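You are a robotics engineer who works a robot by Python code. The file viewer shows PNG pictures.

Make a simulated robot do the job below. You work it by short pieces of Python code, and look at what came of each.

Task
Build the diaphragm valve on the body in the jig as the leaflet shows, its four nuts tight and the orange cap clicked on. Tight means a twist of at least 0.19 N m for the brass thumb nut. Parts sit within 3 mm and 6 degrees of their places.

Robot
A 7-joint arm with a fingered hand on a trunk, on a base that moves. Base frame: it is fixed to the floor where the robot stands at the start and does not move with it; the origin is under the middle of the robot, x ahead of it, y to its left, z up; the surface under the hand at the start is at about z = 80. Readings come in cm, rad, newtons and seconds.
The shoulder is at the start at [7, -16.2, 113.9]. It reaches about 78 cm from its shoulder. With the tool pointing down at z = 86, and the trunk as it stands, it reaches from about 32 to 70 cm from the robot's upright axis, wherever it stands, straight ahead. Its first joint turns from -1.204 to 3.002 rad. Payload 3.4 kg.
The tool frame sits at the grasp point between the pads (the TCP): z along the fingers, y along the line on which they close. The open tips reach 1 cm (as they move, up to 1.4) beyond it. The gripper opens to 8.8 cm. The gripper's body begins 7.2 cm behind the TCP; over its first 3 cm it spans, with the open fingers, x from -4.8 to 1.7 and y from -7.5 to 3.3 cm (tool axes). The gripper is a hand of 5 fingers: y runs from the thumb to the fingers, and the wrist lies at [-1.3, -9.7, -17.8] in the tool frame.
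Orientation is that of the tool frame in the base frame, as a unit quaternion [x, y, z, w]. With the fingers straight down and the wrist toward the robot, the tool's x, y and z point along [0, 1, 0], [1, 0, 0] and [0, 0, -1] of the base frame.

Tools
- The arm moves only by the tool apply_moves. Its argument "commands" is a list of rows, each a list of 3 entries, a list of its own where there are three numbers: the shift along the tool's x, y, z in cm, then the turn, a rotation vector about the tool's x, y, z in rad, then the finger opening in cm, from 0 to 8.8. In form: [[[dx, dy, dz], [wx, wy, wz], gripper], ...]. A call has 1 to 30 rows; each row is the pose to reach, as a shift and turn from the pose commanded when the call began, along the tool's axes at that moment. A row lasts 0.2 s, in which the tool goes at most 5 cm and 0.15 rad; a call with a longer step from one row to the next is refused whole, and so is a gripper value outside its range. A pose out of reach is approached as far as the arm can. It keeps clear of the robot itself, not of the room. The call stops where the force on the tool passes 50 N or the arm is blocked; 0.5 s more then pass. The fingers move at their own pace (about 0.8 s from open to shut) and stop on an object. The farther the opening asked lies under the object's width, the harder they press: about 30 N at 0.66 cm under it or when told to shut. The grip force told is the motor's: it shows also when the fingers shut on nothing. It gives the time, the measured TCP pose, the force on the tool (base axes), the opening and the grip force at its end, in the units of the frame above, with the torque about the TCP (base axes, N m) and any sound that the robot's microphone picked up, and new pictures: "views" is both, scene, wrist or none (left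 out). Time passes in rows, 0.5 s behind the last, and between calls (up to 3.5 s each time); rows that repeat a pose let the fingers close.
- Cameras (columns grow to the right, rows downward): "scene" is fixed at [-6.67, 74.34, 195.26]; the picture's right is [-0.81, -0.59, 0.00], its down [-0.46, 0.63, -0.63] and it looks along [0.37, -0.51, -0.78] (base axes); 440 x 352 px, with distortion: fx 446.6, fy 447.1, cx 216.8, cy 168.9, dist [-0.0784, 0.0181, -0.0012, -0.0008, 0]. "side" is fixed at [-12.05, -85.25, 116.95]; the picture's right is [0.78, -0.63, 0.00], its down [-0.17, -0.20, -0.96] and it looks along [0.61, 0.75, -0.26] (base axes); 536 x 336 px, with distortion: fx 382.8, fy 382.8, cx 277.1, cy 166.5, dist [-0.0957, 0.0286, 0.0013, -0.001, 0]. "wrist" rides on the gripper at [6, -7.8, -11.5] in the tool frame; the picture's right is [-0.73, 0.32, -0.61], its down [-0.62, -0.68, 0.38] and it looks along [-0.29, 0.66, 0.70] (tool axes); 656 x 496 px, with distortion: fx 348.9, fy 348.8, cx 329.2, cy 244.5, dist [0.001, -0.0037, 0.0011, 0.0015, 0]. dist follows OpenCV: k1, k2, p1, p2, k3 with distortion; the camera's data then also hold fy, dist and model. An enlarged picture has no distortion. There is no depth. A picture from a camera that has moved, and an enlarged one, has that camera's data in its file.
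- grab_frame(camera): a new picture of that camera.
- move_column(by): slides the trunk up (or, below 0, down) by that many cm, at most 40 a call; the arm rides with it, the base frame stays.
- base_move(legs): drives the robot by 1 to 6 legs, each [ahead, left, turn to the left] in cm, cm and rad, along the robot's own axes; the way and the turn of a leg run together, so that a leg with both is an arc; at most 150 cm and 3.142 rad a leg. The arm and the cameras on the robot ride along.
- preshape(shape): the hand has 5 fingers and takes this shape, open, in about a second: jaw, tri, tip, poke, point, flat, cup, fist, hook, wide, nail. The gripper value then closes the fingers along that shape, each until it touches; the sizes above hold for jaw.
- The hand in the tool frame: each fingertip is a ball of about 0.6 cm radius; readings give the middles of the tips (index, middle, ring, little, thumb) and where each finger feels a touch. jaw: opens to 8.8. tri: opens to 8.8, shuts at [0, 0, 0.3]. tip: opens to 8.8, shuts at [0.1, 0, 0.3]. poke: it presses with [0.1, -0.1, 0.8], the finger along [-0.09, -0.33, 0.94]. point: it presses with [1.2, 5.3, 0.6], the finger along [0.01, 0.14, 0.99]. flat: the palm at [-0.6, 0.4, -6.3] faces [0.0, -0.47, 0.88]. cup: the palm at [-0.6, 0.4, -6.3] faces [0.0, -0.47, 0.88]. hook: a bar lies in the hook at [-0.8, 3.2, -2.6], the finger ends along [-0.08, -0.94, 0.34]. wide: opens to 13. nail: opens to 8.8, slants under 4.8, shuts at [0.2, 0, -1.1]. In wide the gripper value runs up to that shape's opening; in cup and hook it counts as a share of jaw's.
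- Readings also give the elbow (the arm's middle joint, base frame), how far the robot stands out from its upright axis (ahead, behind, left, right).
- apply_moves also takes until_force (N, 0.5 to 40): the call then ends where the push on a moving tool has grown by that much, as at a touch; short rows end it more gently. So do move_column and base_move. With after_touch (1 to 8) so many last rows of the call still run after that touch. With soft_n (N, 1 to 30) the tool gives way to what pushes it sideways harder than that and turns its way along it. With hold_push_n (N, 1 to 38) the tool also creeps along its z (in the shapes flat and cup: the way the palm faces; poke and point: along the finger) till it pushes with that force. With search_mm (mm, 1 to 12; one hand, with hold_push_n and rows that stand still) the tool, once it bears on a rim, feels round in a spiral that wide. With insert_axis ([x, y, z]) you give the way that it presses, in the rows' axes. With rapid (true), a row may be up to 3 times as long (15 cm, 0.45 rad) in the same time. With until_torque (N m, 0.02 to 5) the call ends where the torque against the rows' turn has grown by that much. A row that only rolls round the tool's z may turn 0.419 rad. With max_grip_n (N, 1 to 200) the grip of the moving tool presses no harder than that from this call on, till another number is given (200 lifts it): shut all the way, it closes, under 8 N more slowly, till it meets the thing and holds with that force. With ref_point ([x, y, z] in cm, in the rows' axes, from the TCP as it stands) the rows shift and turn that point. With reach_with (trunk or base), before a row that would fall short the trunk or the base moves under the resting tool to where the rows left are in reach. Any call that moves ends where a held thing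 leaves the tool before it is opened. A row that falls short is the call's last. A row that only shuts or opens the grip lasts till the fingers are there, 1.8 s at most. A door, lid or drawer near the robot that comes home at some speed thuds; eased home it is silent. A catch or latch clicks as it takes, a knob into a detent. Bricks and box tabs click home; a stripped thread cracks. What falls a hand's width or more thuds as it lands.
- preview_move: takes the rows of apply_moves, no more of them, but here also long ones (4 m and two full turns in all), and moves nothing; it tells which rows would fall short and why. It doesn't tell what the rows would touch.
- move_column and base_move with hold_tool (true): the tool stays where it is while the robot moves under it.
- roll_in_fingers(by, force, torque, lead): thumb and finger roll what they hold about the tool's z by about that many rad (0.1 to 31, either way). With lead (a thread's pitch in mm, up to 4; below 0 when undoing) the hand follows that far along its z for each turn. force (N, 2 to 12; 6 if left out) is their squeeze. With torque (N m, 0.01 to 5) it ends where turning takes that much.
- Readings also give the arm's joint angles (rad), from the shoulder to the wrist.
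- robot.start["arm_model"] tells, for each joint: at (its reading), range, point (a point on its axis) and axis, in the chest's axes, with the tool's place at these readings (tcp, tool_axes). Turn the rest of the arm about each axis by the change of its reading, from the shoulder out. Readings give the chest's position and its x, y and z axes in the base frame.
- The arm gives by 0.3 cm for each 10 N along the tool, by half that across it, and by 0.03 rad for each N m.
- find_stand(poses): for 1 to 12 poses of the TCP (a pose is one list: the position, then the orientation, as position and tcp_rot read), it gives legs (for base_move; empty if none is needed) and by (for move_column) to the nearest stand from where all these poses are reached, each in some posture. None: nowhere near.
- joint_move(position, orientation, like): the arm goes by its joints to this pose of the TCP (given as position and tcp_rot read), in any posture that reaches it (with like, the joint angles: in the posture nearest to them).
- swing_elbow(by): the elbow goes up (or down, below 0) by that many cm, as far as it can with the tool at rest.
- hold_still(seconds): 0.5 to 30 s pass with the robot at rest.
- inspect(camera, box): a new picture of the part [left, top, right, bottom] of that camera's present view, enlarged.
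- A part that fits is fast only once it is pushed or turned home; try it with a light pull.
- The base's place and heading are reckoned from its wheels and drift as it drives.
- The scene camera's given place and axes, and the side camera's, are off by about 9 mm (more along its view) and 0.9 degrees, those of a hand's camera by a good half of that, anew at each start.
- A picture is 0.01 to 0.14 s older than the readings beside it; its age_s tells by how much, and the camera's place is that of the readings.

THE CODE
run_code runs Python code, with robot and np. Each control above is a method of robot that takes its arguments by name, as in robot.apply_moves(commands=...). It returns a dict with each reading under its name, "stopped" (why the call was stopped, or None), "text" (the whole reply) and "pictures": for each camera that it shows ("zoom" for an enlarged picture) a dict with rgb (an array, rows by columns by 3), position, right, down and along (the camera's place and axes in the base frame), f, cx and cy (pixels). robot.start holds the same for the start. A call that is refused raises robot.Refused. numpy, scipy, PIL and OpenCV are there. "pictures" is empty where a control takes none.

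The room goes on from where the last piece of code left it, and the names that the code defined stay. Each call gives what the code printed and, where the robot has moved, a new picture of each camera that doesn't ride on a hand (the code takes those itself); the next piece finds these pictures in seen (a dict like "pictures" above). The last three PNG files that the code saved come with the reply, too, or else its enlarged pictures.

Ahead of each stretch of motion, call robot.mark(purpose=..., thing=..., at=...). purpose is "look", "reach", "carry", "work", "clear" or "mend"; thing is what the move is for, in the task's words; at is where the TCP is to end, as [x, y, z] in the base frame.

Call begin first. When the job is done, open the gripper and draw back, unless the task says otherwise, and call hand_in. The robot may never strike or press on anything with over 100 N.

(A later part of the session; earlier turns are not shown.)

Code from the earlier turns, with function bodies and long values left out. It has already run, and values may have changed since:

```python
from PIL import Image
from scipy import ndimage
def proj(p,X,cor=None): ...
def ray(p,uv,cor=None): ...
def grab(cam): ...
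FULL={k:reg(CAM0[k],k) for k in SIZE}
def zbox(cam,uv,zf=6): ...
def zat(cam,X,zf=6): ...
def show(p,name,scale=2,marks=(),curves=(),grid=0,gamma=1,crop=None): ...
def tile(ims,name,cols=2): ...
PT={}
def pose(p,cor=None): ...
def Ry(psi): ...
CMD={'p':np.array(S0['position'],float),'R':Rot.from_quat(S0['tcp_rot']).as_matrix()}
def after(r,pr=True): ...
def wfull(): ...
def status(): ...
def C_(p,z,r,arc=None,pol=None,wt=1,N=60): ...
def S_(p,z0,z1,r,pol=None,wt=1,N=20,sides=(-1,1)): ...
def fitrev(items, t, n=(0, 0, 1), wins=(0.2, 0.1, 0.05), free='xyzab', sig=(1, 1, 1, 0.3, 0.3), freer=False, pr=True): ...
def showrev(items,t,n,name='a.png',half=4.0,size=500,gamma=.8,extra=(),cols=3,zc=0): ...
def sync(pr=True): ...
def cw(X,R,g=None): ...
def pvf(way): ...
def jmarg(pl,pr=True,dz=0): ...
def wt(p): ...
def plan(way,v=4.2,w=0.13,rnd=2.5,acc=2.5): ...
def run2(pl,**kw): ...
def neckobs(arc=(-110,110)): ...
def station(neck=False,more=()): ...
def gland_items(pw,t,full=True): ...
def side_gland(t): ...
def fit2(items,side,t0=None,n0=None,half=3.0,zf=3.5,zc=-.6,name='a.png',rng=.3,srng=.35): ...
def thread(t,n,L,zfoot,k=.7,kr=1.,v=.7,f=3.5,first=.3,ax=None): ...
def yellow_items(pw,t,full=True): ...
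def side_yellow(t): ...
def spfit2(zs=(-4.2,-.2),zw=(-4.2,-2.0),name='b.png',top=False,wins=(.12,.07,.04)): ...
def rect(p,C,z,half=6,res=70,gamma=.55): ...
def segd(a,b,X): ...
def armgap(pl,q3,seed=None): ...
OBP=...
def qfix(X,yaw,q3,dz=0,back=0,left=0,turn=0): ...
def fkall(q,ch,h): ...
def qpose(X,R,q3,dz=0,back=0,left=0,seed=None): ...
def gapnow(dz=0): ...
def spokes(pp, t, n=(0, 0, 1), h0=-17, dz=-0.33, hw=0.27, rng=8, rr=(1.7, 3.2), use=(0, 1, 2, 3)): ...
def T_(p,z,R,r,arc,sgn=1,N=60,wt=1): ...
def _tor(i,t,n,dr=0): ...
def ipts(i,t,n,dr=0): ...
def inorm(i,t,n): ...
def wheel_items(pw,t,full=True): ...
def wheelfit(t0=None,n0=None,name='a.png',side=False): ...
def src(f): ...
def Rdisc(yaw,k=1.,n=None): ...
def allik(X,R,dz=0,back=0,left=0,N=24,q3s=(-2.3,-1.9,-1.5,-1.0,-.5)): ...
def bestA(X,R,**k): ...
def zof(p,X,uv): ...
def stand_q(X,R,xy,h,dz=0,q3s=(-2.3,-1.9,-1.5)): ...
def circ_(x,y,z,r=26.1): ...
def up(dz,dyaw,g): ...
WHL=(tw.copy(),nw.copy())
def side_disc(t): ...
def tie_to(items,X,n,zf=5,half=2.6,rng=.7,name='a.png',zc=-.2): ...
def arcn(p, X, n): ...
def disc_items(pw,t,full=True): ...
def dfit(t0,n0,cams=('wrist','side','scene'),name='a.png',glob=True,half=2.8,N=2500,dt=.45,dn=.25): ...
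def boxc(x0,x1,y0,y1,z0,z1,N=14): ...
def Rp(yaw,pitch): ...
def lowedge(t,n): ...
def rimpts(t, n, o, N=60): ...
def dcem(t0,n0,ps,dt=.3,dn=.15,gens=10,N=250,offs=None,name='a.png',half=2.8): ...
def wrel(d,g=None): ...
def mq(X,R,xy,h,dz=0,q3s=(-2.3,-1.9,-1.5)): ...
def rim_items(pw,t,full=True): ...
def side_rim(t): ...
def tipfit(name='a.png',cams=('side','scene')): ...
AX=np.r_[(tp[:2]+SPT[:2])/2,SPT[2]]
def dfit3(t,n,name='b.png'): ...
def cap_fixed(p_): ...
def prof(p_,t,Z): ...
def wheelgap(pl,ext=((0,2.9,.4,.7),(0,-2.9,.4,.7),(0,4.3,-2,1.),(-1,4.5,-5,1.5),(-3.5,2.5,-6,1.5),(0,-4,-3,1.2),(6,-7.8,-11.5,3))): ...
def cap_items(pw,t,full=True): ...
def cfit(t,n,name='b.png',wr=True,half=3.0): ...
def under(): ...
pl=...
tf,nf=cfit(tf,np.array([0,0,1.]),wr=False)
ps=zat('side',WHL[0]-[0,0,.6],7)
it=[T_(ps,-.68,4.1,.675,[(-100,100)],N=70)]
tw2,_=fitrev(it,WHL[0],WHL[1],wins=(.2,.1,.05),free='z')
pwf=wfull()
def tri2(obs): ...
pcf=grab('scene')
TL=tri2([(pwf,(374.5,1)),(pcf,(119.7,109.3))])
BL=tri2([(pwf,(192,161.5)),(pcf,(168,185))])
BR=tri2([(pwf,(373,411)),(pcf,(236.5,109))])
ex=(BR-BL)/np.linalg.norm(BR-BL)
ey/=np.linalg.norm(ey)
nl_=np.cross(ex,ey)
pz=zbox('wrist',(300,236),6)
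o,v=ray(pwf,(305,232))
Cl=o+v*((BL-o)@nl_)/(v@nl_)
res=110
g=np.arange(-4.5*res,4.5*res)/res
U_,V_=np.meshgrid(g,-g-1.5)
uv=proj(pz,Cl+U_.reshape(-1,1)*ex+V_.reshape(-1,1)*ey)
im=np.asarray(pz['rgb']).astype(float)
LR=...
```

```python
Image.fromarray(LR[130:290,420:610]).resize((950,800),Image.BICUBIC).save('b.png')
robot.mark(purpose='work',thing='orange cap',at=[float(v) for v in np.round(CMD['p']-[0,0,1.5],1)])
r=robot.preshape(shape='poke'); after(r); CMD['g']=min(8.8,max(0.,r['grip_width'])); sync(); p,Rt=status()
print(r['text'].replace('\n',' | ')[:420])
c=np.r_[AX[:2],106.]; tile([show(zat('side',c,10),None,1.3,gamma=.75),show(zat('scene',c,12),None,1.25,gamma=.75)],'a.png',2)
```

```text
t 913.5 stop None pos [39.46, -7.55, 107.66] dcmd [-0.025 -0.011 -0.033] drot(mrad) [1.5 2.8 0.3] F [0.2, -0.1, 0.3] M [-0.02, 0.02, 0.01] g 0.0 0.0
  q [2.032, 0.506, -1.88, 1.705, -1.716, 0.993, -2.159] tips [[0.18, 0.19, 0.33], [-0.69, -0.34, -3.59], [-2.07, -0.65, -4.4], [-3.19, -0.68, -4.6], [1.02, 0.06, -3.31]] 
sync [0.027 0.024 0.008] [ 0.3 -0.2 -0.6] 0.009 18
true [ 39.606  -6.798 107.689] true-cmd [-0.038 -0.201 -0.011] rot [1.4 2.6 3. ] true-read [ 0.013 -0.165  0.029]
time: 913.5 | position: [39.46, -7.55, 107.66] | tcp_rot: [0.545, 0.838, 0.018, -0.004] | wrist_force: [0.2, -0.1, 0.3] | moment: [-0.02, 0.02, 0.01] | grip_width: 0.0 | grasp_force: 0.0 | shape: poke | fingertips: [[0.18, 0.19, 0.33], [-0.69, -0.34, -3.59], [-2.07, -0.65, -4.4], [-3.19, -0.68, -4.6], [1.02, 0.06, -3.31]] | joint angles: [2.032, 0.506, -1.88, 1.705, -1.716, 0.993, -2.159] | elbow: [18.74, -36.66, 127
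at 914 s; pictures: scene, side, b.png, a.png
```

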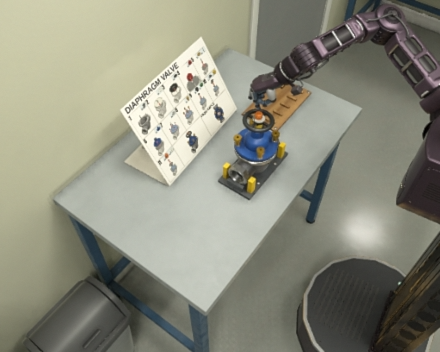

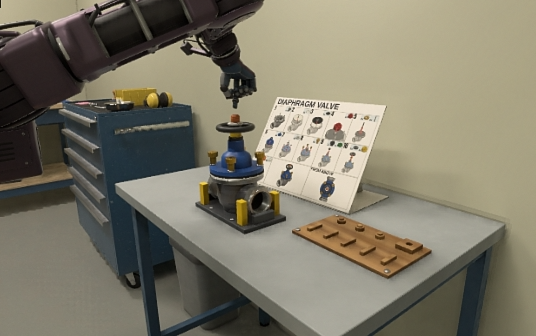

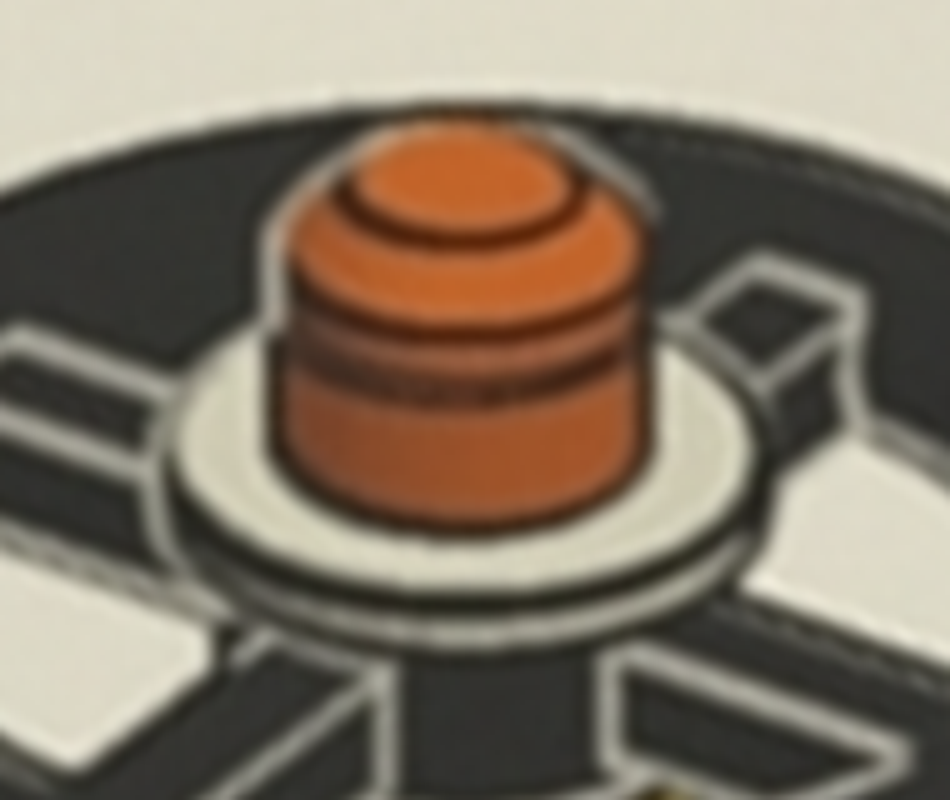

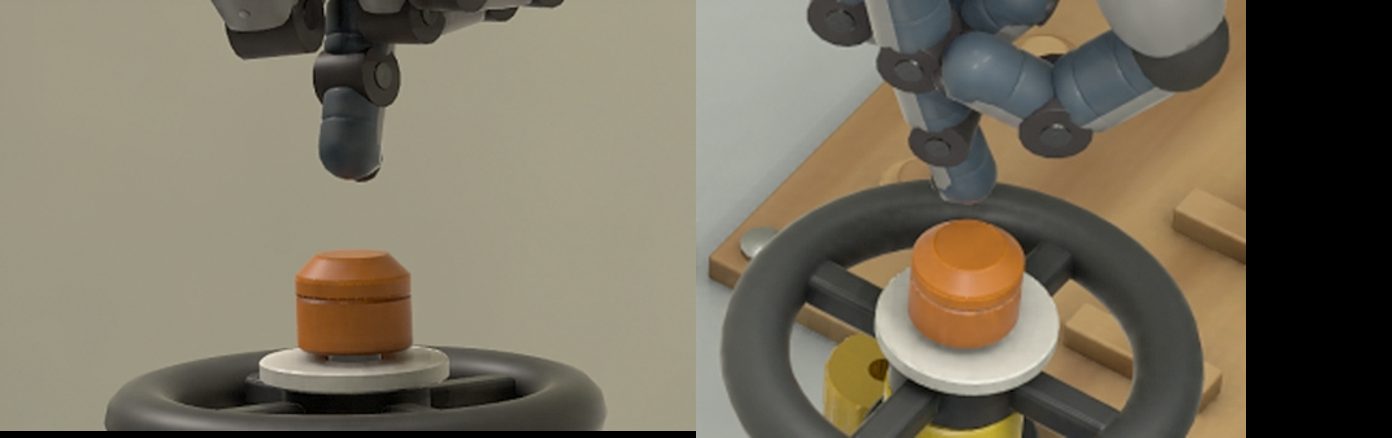

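```python
Bc=tri2([(zat('side',c,10),(351/1.3,150/1.3)),(zat('scene',c,12),((965-696)/1.25,172/1.25))]); print('ball',Bc)
dxy=tf[:2]-.15*Rt[:2,1]-Bc[:2]; print(dxy); assert np.abs(dxy).max()<.6
gap=Bc[2]-.63-tf[2]; print(gap)
zs=[.25,.65,1.0,gap-.1]+[gap+.12*i for i in range(1,9)]; zs+=[zs[-1]]*3
pl=[wrel([dxy[0]*min(1,(i+1)/3),dxy[1]*min(1,(i+1)/3),-z]) for i,z in enumerate(zs)]
r=run2(pl,until_force=20); p,Rt=status()
tf3,nf3=cfit(tf,np.array([0,0,1.]),wr=False); under().save('a.png'); print('cap sank',tf[2]-tf3[2])
```

```text
ball [ 39.708  -6.353 107.238]
[-0.286 -0.201]
1.3103019429091916
t 917.1 stop None pos [39.22, -7.64, 106.27] dcmd [-0.002  0.071  0.839] drot(mrad) [ 9.6 -2.6  3.6] F [0.7, 1.6, 13.5] M [0.07, 0.02, -0.05] g 0.0 0.1
  q [2.004, 0.52, -1.894, 1.737, -1.77, 0.969, -2.119] tips [[0.18, -0.2, 0.11], [-0.76, -0.25, -3.91], [-2.09, -0.61, -4.61], [-3.24, -0.69, -5.22], [0.52, -0.24, -3.45]] {'mean force': [0.95, 0.67, 13.58], 'touch': [[0.5, -0.02, 0.73], None, None, None, None], "joints allow a turn about the tool's z of": [1.571, -0.524]}
true [ 39.234  -6.862 106.148] true-cmd [-0.125 -0.063  0.717] rot [ 8.7 -4.6  4.2] true-read [-0.121 -0.134 -0.122]
rev [ 39.515  -6.395 105.309] tilt deg [0. 0.] sic14/24:0.62 sis28/28:0.25 sic21/24:0.18 sic20/20:0.47 scc8/30:0.40 scc13/30:0.47 scc7/20:0.61 
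foot off axis [-0.029  0.051 -0.831] in hand [0.277 0.422 0.863] [ 0.03   0.036 -0.999]
cap sank -0.01105729028255098
at 918 s; pictures: scene, side, b.png, a.png
```

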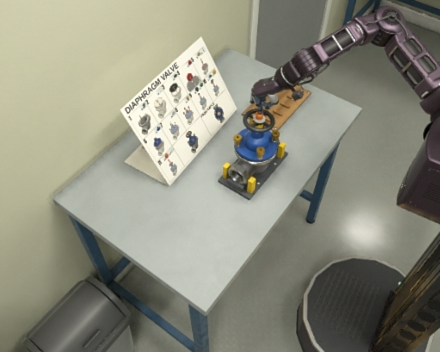

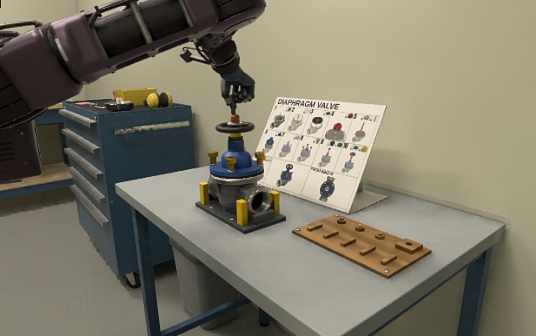

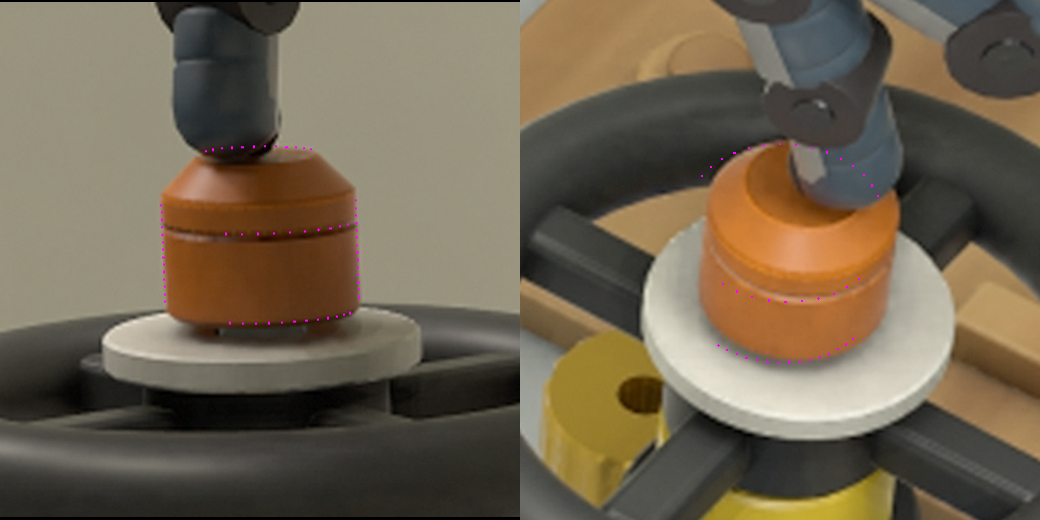

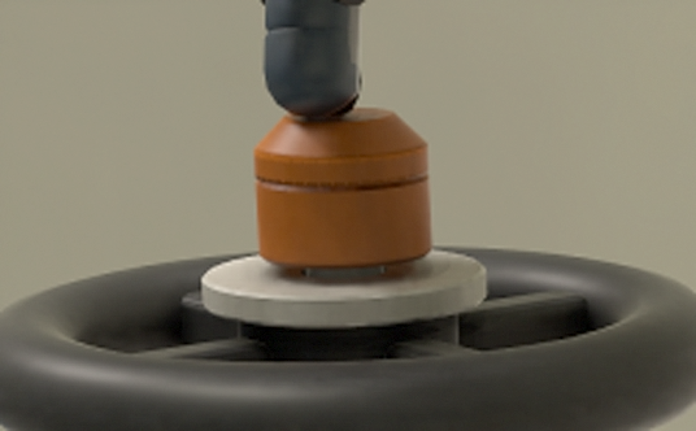

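```python
robot.mark(purpose='clear',thing='orange cap',at=[float(v) for v in np.round(CMD['p']+[0,0,2.6],1)])
pl=[wrel([x,x*.4,z]) for x,z in ((.05,.25),(.12,.5),(.15,.8),(.15,1.3),(.15,2.1),(.15,2.6))]
r=run2(pl); p,Rt=station()
def final_fit(name='b.png'):
    t=np.r_[AX[:2],105.29]; n=np.array([0,0,1.]); ps=zat('side',t-[0,0,1.2],14); pc_=zat('scene',t-[0,0,1.2],16)
    it=[C_(ps,0,.707,N=24,arc=[(120,240)]),S_(ps,-1.65,-.55,1.10,N=14),C_(ps,-1.77,1.08,arc=[(-70,70)],N=24),C_(pc_,-.41,1.095,arc=[(110,250)],N=30),C_(pc_,-1.76,1.08,arc=[(-70,70)],N=30),S_(pc_,-1.65,-.55,1.10,N=14)]
    tc_,nc_=fitrev(it,t,n,wins=(.3,.15,.08,.04),free='xyz')
    i2=[S_(ps,-.33,-.07,1.795,N=10),C_(ps,-.36,1.795,arc=[(-80,80)],N=40),C_(pc_,-.04,1.795,arc=[(95,130),(230,265)],N=24),C_(pc_,-.36,1.795,arc=[(-75,75)],N=40)]
    td_,nd_=fitrev(i2,np.r_[tc_[:2],103.3],n,wins=(.2,.1,.05))
    ps2=zat('side',WHL[0]-[0,0,.6],7); pc2=zat('scene',WHL[0]-[0,0,.6],10)
    i3=[T_(ps2,-.68,4.1,.675,[(-100,100)],N=70),T_(pc2,-.68,4.1,.675,[(-180,180)],N=120)]
    tw_,nw_=fitrev(i3,WHL[0],WHL[1],wins=(.3,.15,.08,.04)); print('spokes',spokes(pc2,tw_,nw_,h0=0,dz=-.3))
    ims=[]
    for p_,cs in ((ps,[(it,tc_,nc_),(i2,td_,nd_)]),(pc_,[(it,tc_,nc_),(i2,td_,nd_)]),(ps2,[(i3,tw_,nw_)]),(pc2,[(i3,tw_,nw_)])):
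        ims.append(show(p_,None,600/p_['rgb'].shape[1],curves=[proj(p_,ipts(i,t_,n_)) for I_,t_,n_ in cs for i in I_ if i['p'] is p_],gamma=.8))
    tile(ims,name,2); return tc_,td_,tw_
tc_,td_,tw_=final_fit()
print('nut centre',OBP[:4,:2].mean(0),'body',PT['Bc'],'neck',PT['neck'])
```

```text
t 919.3 stop None pos [39.36, -7.62, 108.08] dcmd [-0.013  0.034  0.049] drot(mrad) [4.  3.5 0.9] F [0.1, 0.0, 0.4] M [0.0, -0.02, 0.0] g 0.0 0.0
  q [2.032, 0.511, -1.869, 1.703, -1.71, 1.005, -2.168] tips [[0.19, 0.04, 0.35], [-0.76, -0.25, -3.91], [-2.09, -0.61, -4.61], [-3.24, -0.69, -5.22], [0.52, -0.24, -3.45]] {"joints allow a turn about the tool's z of": [1.571, -0.524]}
wr nutMP 80 [-0.051 -0.05 ]  | wr nutPP 24 [-0.346 -0.173] REJ | wr nutPM 34 [-0.056 -0.042] REJ | wr nutMM 76 [-0.046 -0.059]  | 

station [ 0.    -0.    -0.     0.038  0.037 -0.02 ]
true [ 39.505  -6.761 107.954] true-cmd [-0.014 -0.032 -0.076] rot [0.6 3.3 2.2] true-read [ 0.    -0.066 -0.126]
rev [ 39.557  -6.491 105.299] tilt deg [0. 0.] sic24/24:0.08 sis27/28:0.36 sic8/24:0.29 scc30/30:0.13 scc30/30:0.31 scs27/28:0.20 
rev [ 39.478  -6.533 103.311] tilt deg [-0.91 -0.46] sis19/20:0.34 sic36/40:0.39 scc24/24:0.11 scc39/40:0.15 
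rev [ 39.462  -6.501 102.92 ] tilt deg [-1.27 -0.84] sit69/70:0.09 sct112/120:0.18 
spokes [np.float64(-0.8), np.float64(-1.9), np.float64(0.6), np.float64(-8.0)]
nut centre [39.487 -6.376] body [49.319 29.871 87.21 ] neck [39.449 -6.434 99.049]
at 919 s; pictures: scene, side, b.png
```

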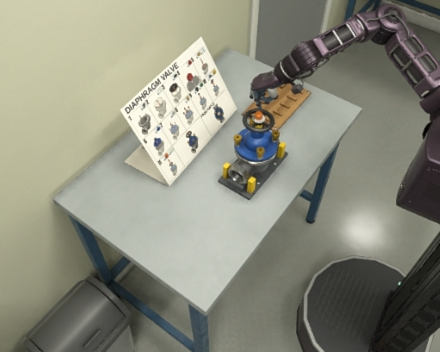

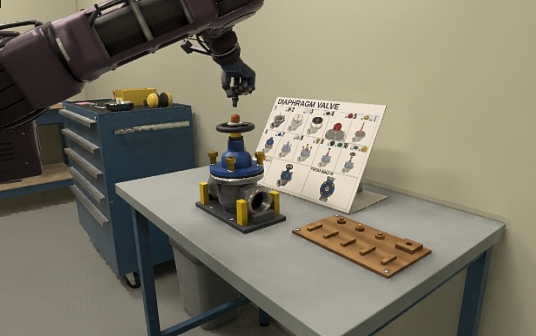

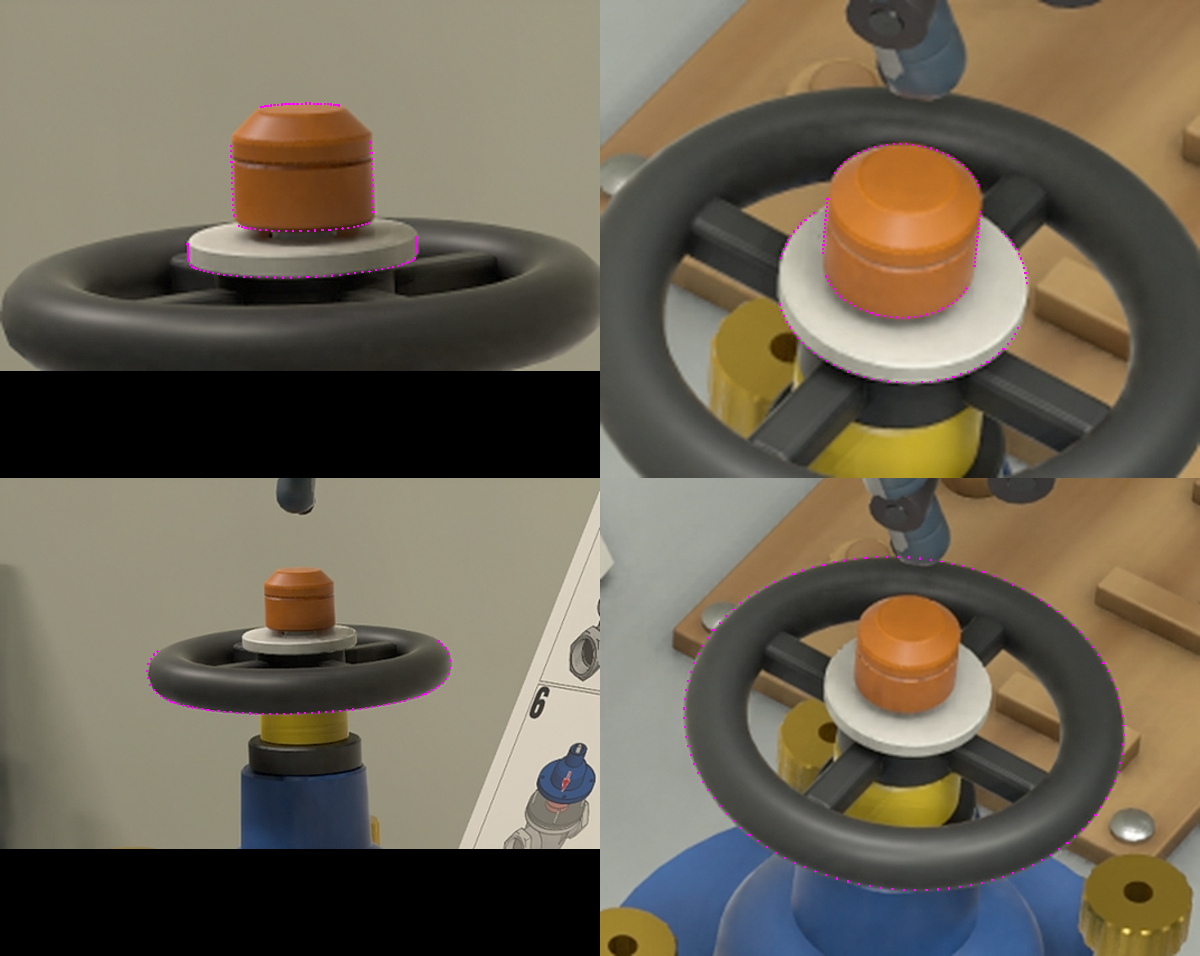

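```python
c=np.r_[tc_[:2],103.5]; ims=[]
acc=[]
for i in range(4):
    ps=zbox('side',proj(FULL['side'],c),6); acc.append(np.asarray(ps['rgb']).astype(float))
A=np.mean(acc,0); u,v=proj(ps,c); h=2.1*ps['f']/np.linalg.norm(c-pose(ps)[0]); print(u,v,h)
crop=Image.fromarray((255*(A/255)**.6).astype(np.uint8)).crop((int(u-h),int(v-h*.6),int(u+h),int(v+h*.45)))
im1=crop.resize((1200,int(1200*crop.height/crop.width)),Image.BICUBIC)
ps=zat('side',c,40); im2=show(ps,None,1200/ps['rgb'].shape[1],gamma=.6)
tile([im1,im2],'a.png',1)
show(zat('wrist',c+[0,0,.6],4),'b.png',1.3,gamma=.7);
```

```text
269.51539978271865 167.0939772483493 50.18222488858052
at 919 s; pictures: a.png, b.png
```

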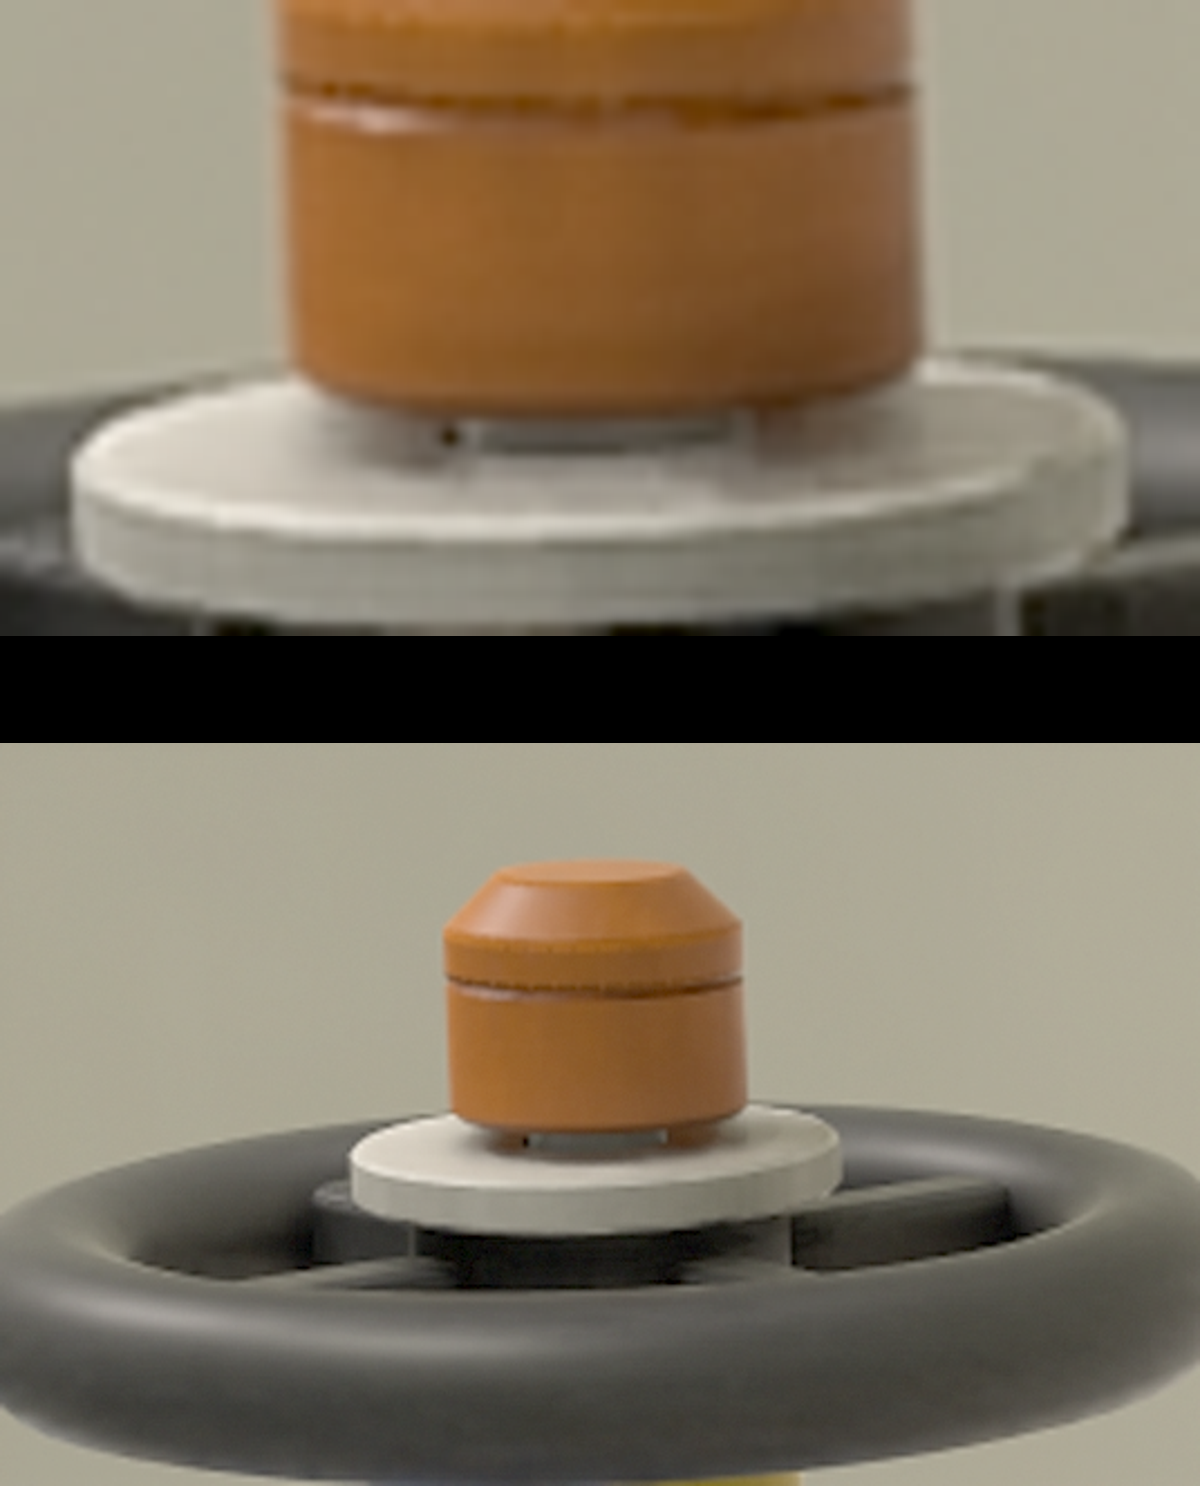

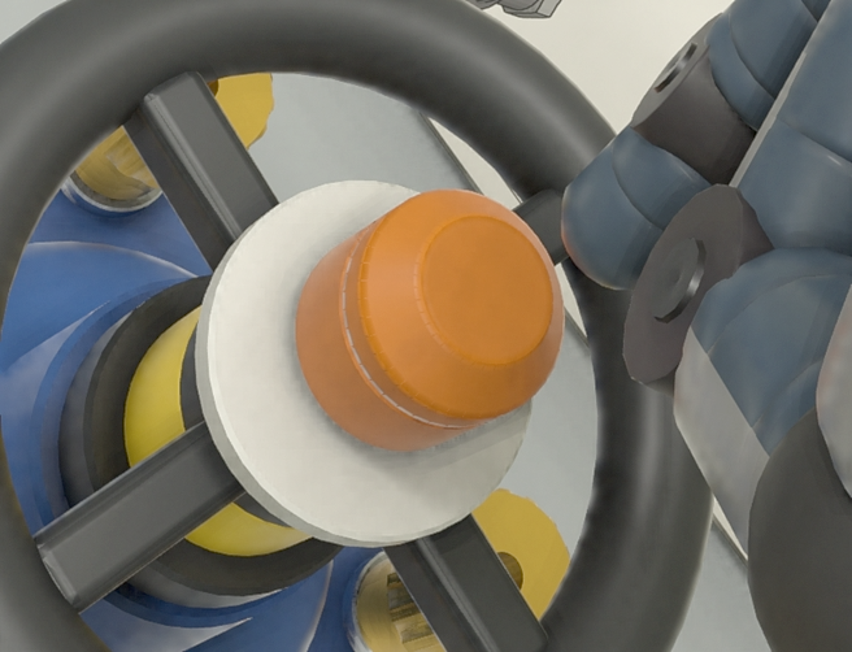

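```python
pl=plan([cw([37.5,-9.,110.5],Ry(28)),cw([28.,-19.,112.],Ry(35))],v=2.6,w=.08,rnd=1.5,acc=3)
print(len(pl),pvf(pl)); m=jmarg(pl); print(wheelgap(pl,ext=((0,0,.4,.7),(0,0,-4,3.),(6,-7.8,-11.5,3))))
assert m>.1
robot.mark(purpose='clear',thing='diaphragm valve',at=[float(v) for v in np.round(pl[-1][0],1)])
r=run2(pl)
r=robot.preshape(shape='jaw'); after(r); CMD['g']=min(8.8,r['grip_width'])
tc_,td_,tw_=final_fit('b.png')
c=np.r_[AX[:2],95.]; tile([show(zat('side',c,2.6),None,1.4,gamma=.8),show(zat('scene',c,3.6),None,1.35,gamma=.8)],'a.png',2)
```

```text
9 ok
jm 0.40/6 0.39/6 0.37/6 0.36/6 0.35/6 0.39/6 0.37/6 0.35/4 0.33/4 q [ 2.35  1.   -1.95  2.18 -1.48  1.06 -2.43]
[ 2.4  3.8  5.8  7.4  8.7 10.5 12.5 13.9 14.6]
t 921.6 stop None pos [27.7, -19.84, 112.02] dcmd [ 0.078 -0.137  0.02 ] drot(mrad) [2.7 0.8 0.7] F [-0.5, 0.2, 0.3] M [0.03, -0.01, 0.01] g 0.0 0.0
  q [2.231, 1.023, -1.801, 2.185, -1.508, 1.147, -2.426] tips [[0.19, 0.04, 0.35], [-0.76, -0.25, -3.91], [-2.09, -0.61, -4.61], [-3.24, -0.69, -5.22], [0.52, -0.24, -3.45]] {"joints allow a turn about the tool's z of": [1.92, -0.349]}
t 922.5 stop None pos [27.68, -19.87, 111.99] dcmd [ 0.058 -0.167 -0.01 ] drot(mrad) [3.6 2.6 0.7] F [0.3, 0.2, -0.1] M [-0.01, -0.01, 0.01] g 8.12 0.1
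  q [2.231, 1.025, -1.801, 2.185, -1.508, 1.147, -2.426] tips [[0.35, 4.65, 0.37], [-0.87, 4.84, 0.29], [-2.35, 4.0, 0.22], [-3.67, 4.03, -1.15], [0.0, -4.67, 0.25]] 
rev [ 39.556  -6.487 105.303] tilt deg [0. 0.] sic24/24:0.07 sis27/28:0.36 sic10/24:0.22 scc30/30:0.10 scc29/30:0.30 scs27/28:0.16 
rev [ 39.477  -6.531 103.312] tilt deg [-0.89 -0.49] sis15/20:0.30 sic36/40:0.33 scc24/24:0.11 scc39/40:0.16 
rev [ 39.464  -6.501 102.918] tilt deg [-1.29 -0.79] sit70/70:0.09 sct117/120:0.17 
spokes [np.float64(-0.9), np.float64(-1.9), np.float64(0.7), np.float64(-2.2)]
at 923 s; pictures: scene, side, b.png, a.png
```

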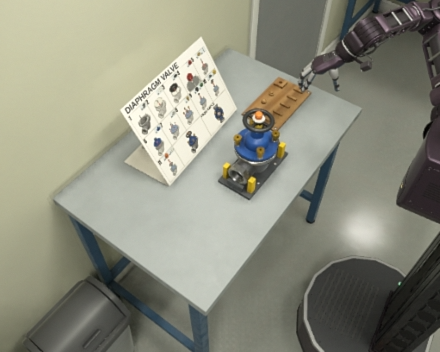

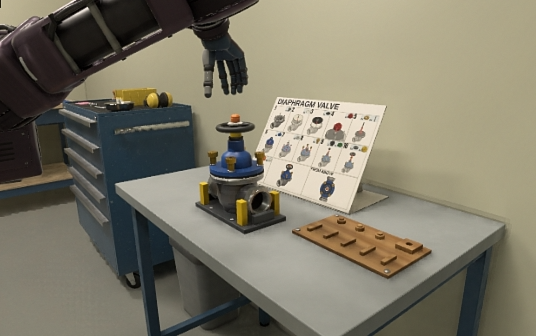

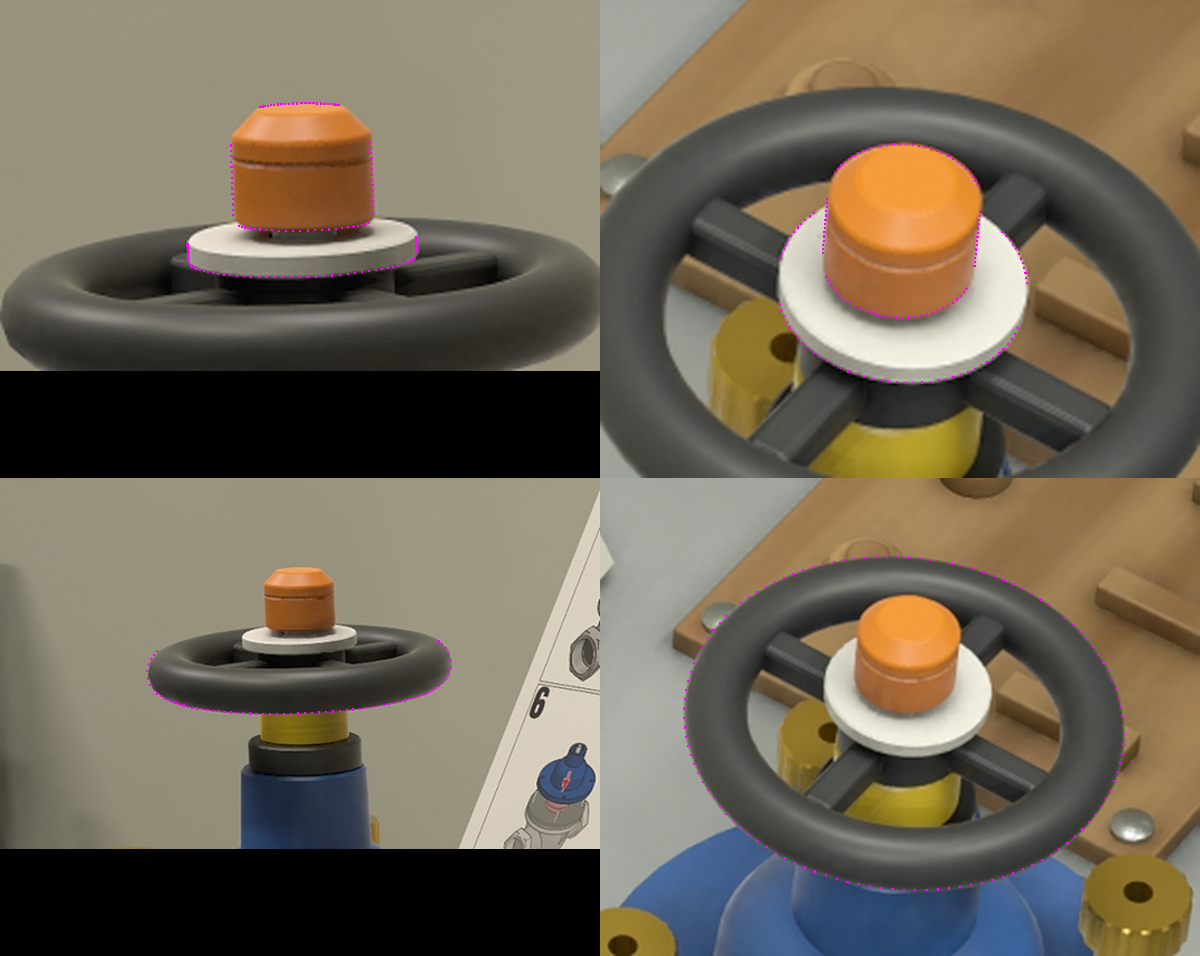

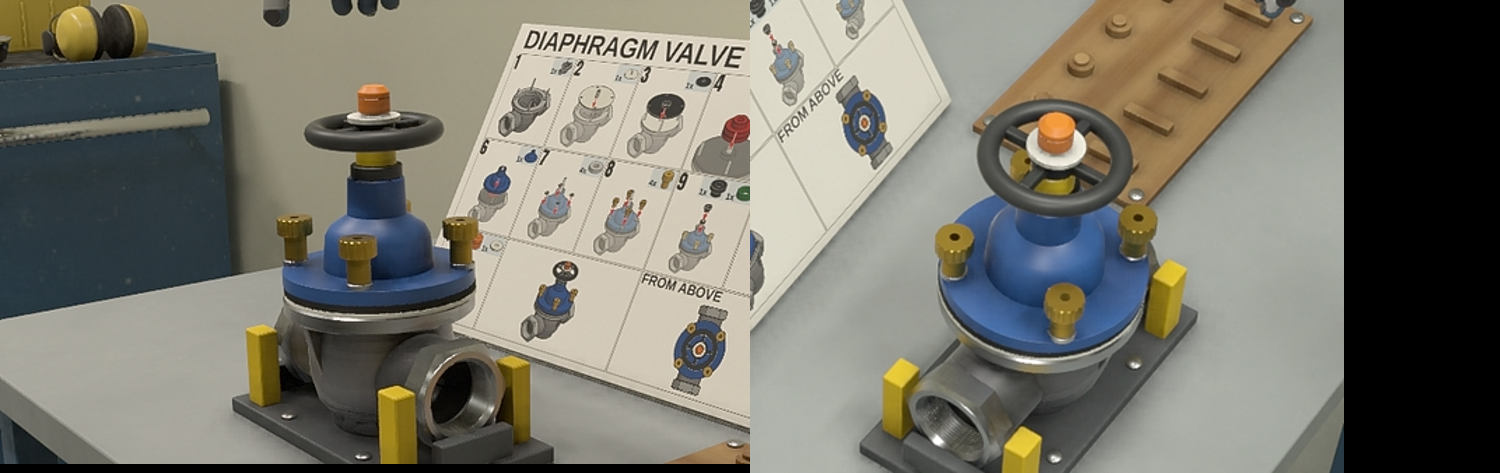

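```python
c0_=np.array([39.49,-6.39,92.62]); ps=zat('side',c0_-[0,0,1],5); pc_=zat('scene',c0_-[0,0,1],6)
it=[C_(ps,0,6.72,arc=[(-75,75)],N=70),S_(ps,-.9,-.15,6.78,N=10),C_(pc_,-.03,6.75,arc=[(-75,75)],N=70),C_(pc_,-.05,6.76,arc=[(95,115),(245,265)],N=30)]
tb,nb=fitrev(it,c0_,(0,0,1),wins=(.25,.12,.06),free='xyz',freer=True); showrev(it,tb,nb,'a.png',half=8.2,size=640,zc=-1)
N_=[]
for o in OBP[:4]:
    t0_=np.r_[o[:2],96.02]; a_=zat('side',t0_,14); b_=zat('scene',t0_,16)
    it=[S_(a_,-1.0,-.15,1.2,N=14),C_(a_,0,1.17,arc=[(110,250)],N=24),C_(b_,0,1.17,arc=[(100,260)],N=30),C_(b_,0,.33,N=24)]
    t1,_=fitrev(it,t0_,(0,0,1),wins=(.12,.06),free='xyz'); N_.append(t1)
N_=np.array(N_); print('nuts',N_[[0,2,3]], 'centre from the diagonal',(N_[0]+N_[2])/2)
for nm,c_ in (('flange',tb),('nuts',(N_[0]+N_[2])/2)):
    L=tc_[:2]-c_[:2]; print(nm,'cap sideways',L,'total with 0.17 up: %.2f'%np.hypot(np.linalg.norm(L),.17))
```

```text
rev [39.488 -6.452 92.606] tilt deg [0. 0.] sic65/70:0.18 sis20/20:0.07 scc57/70:0.16 scc7/30:0.34 ('r', array([6.725, 6.741, 6.74 , 6.737]))
rev [35.357 -2.164 96.029] tilt deg [0. 0.] sis13/28:0.92 sic24/24:0.15 scc28/30:0.13 scc24/24:0.35 
rev [43.727 -2.269 95.991] tilt deg [0. 0.] sis14/28:0.14 sic2/24:1.10 scc29/30:0.15 scc24/24:0.17 
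rev [ 43.639 -10.584  96.031] tilt deg [0. 0.] sis0/28:1.15 sic24/24:0.12 scc15/30:0.18 scc16/24:0.29 
rev [ 35.269 -10.498  96.037] tilt deg [0. 0.] sis9/28:0.95 sic24/24:0.15 scc26/30:0.17 scc24/24:0.11 
nuts [[ 35.357  -2.164  96.029]
 [ 43.639 -10.584  96.031]
 [ 35.269 -10.498  96.037]] centre from the diagonal [39.498 -6.374 96.03 ]
flange cap sideways [ 0.067 -0.034] total with 0.17 up: 0.19
nuts cap sideways [ 0.058 -0.113] total with 0.17 up: 0.21
at 923 s; pictures: a.png
```

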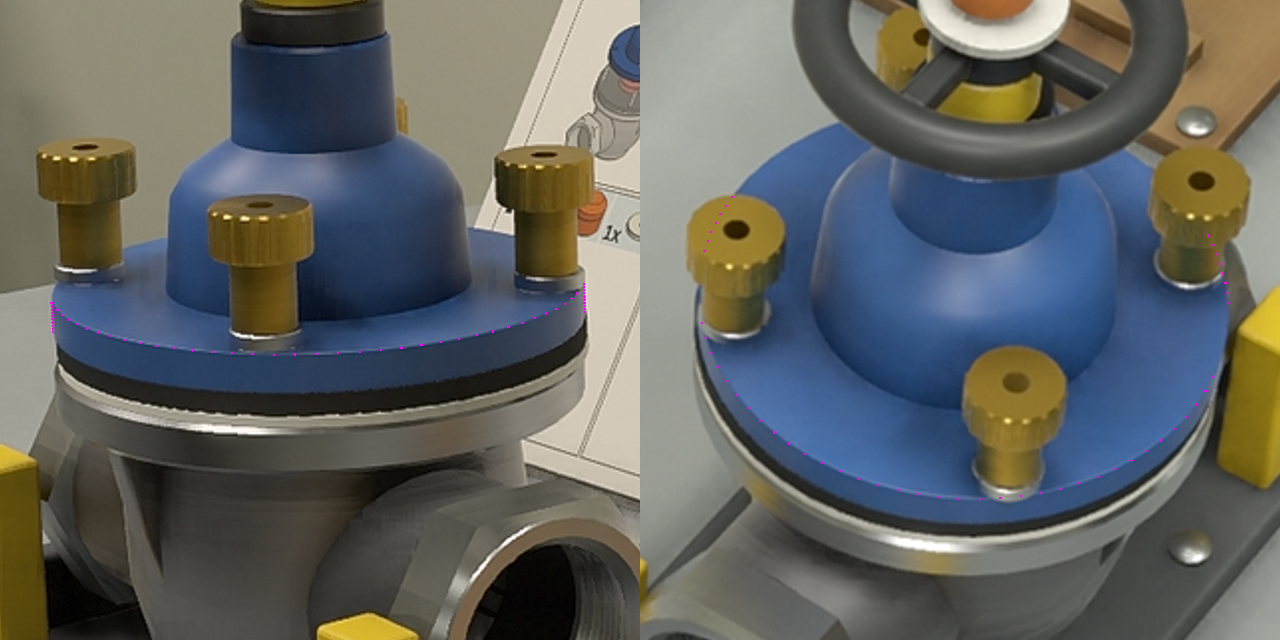

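Request:
hand_in()

```text
Handed in.
```

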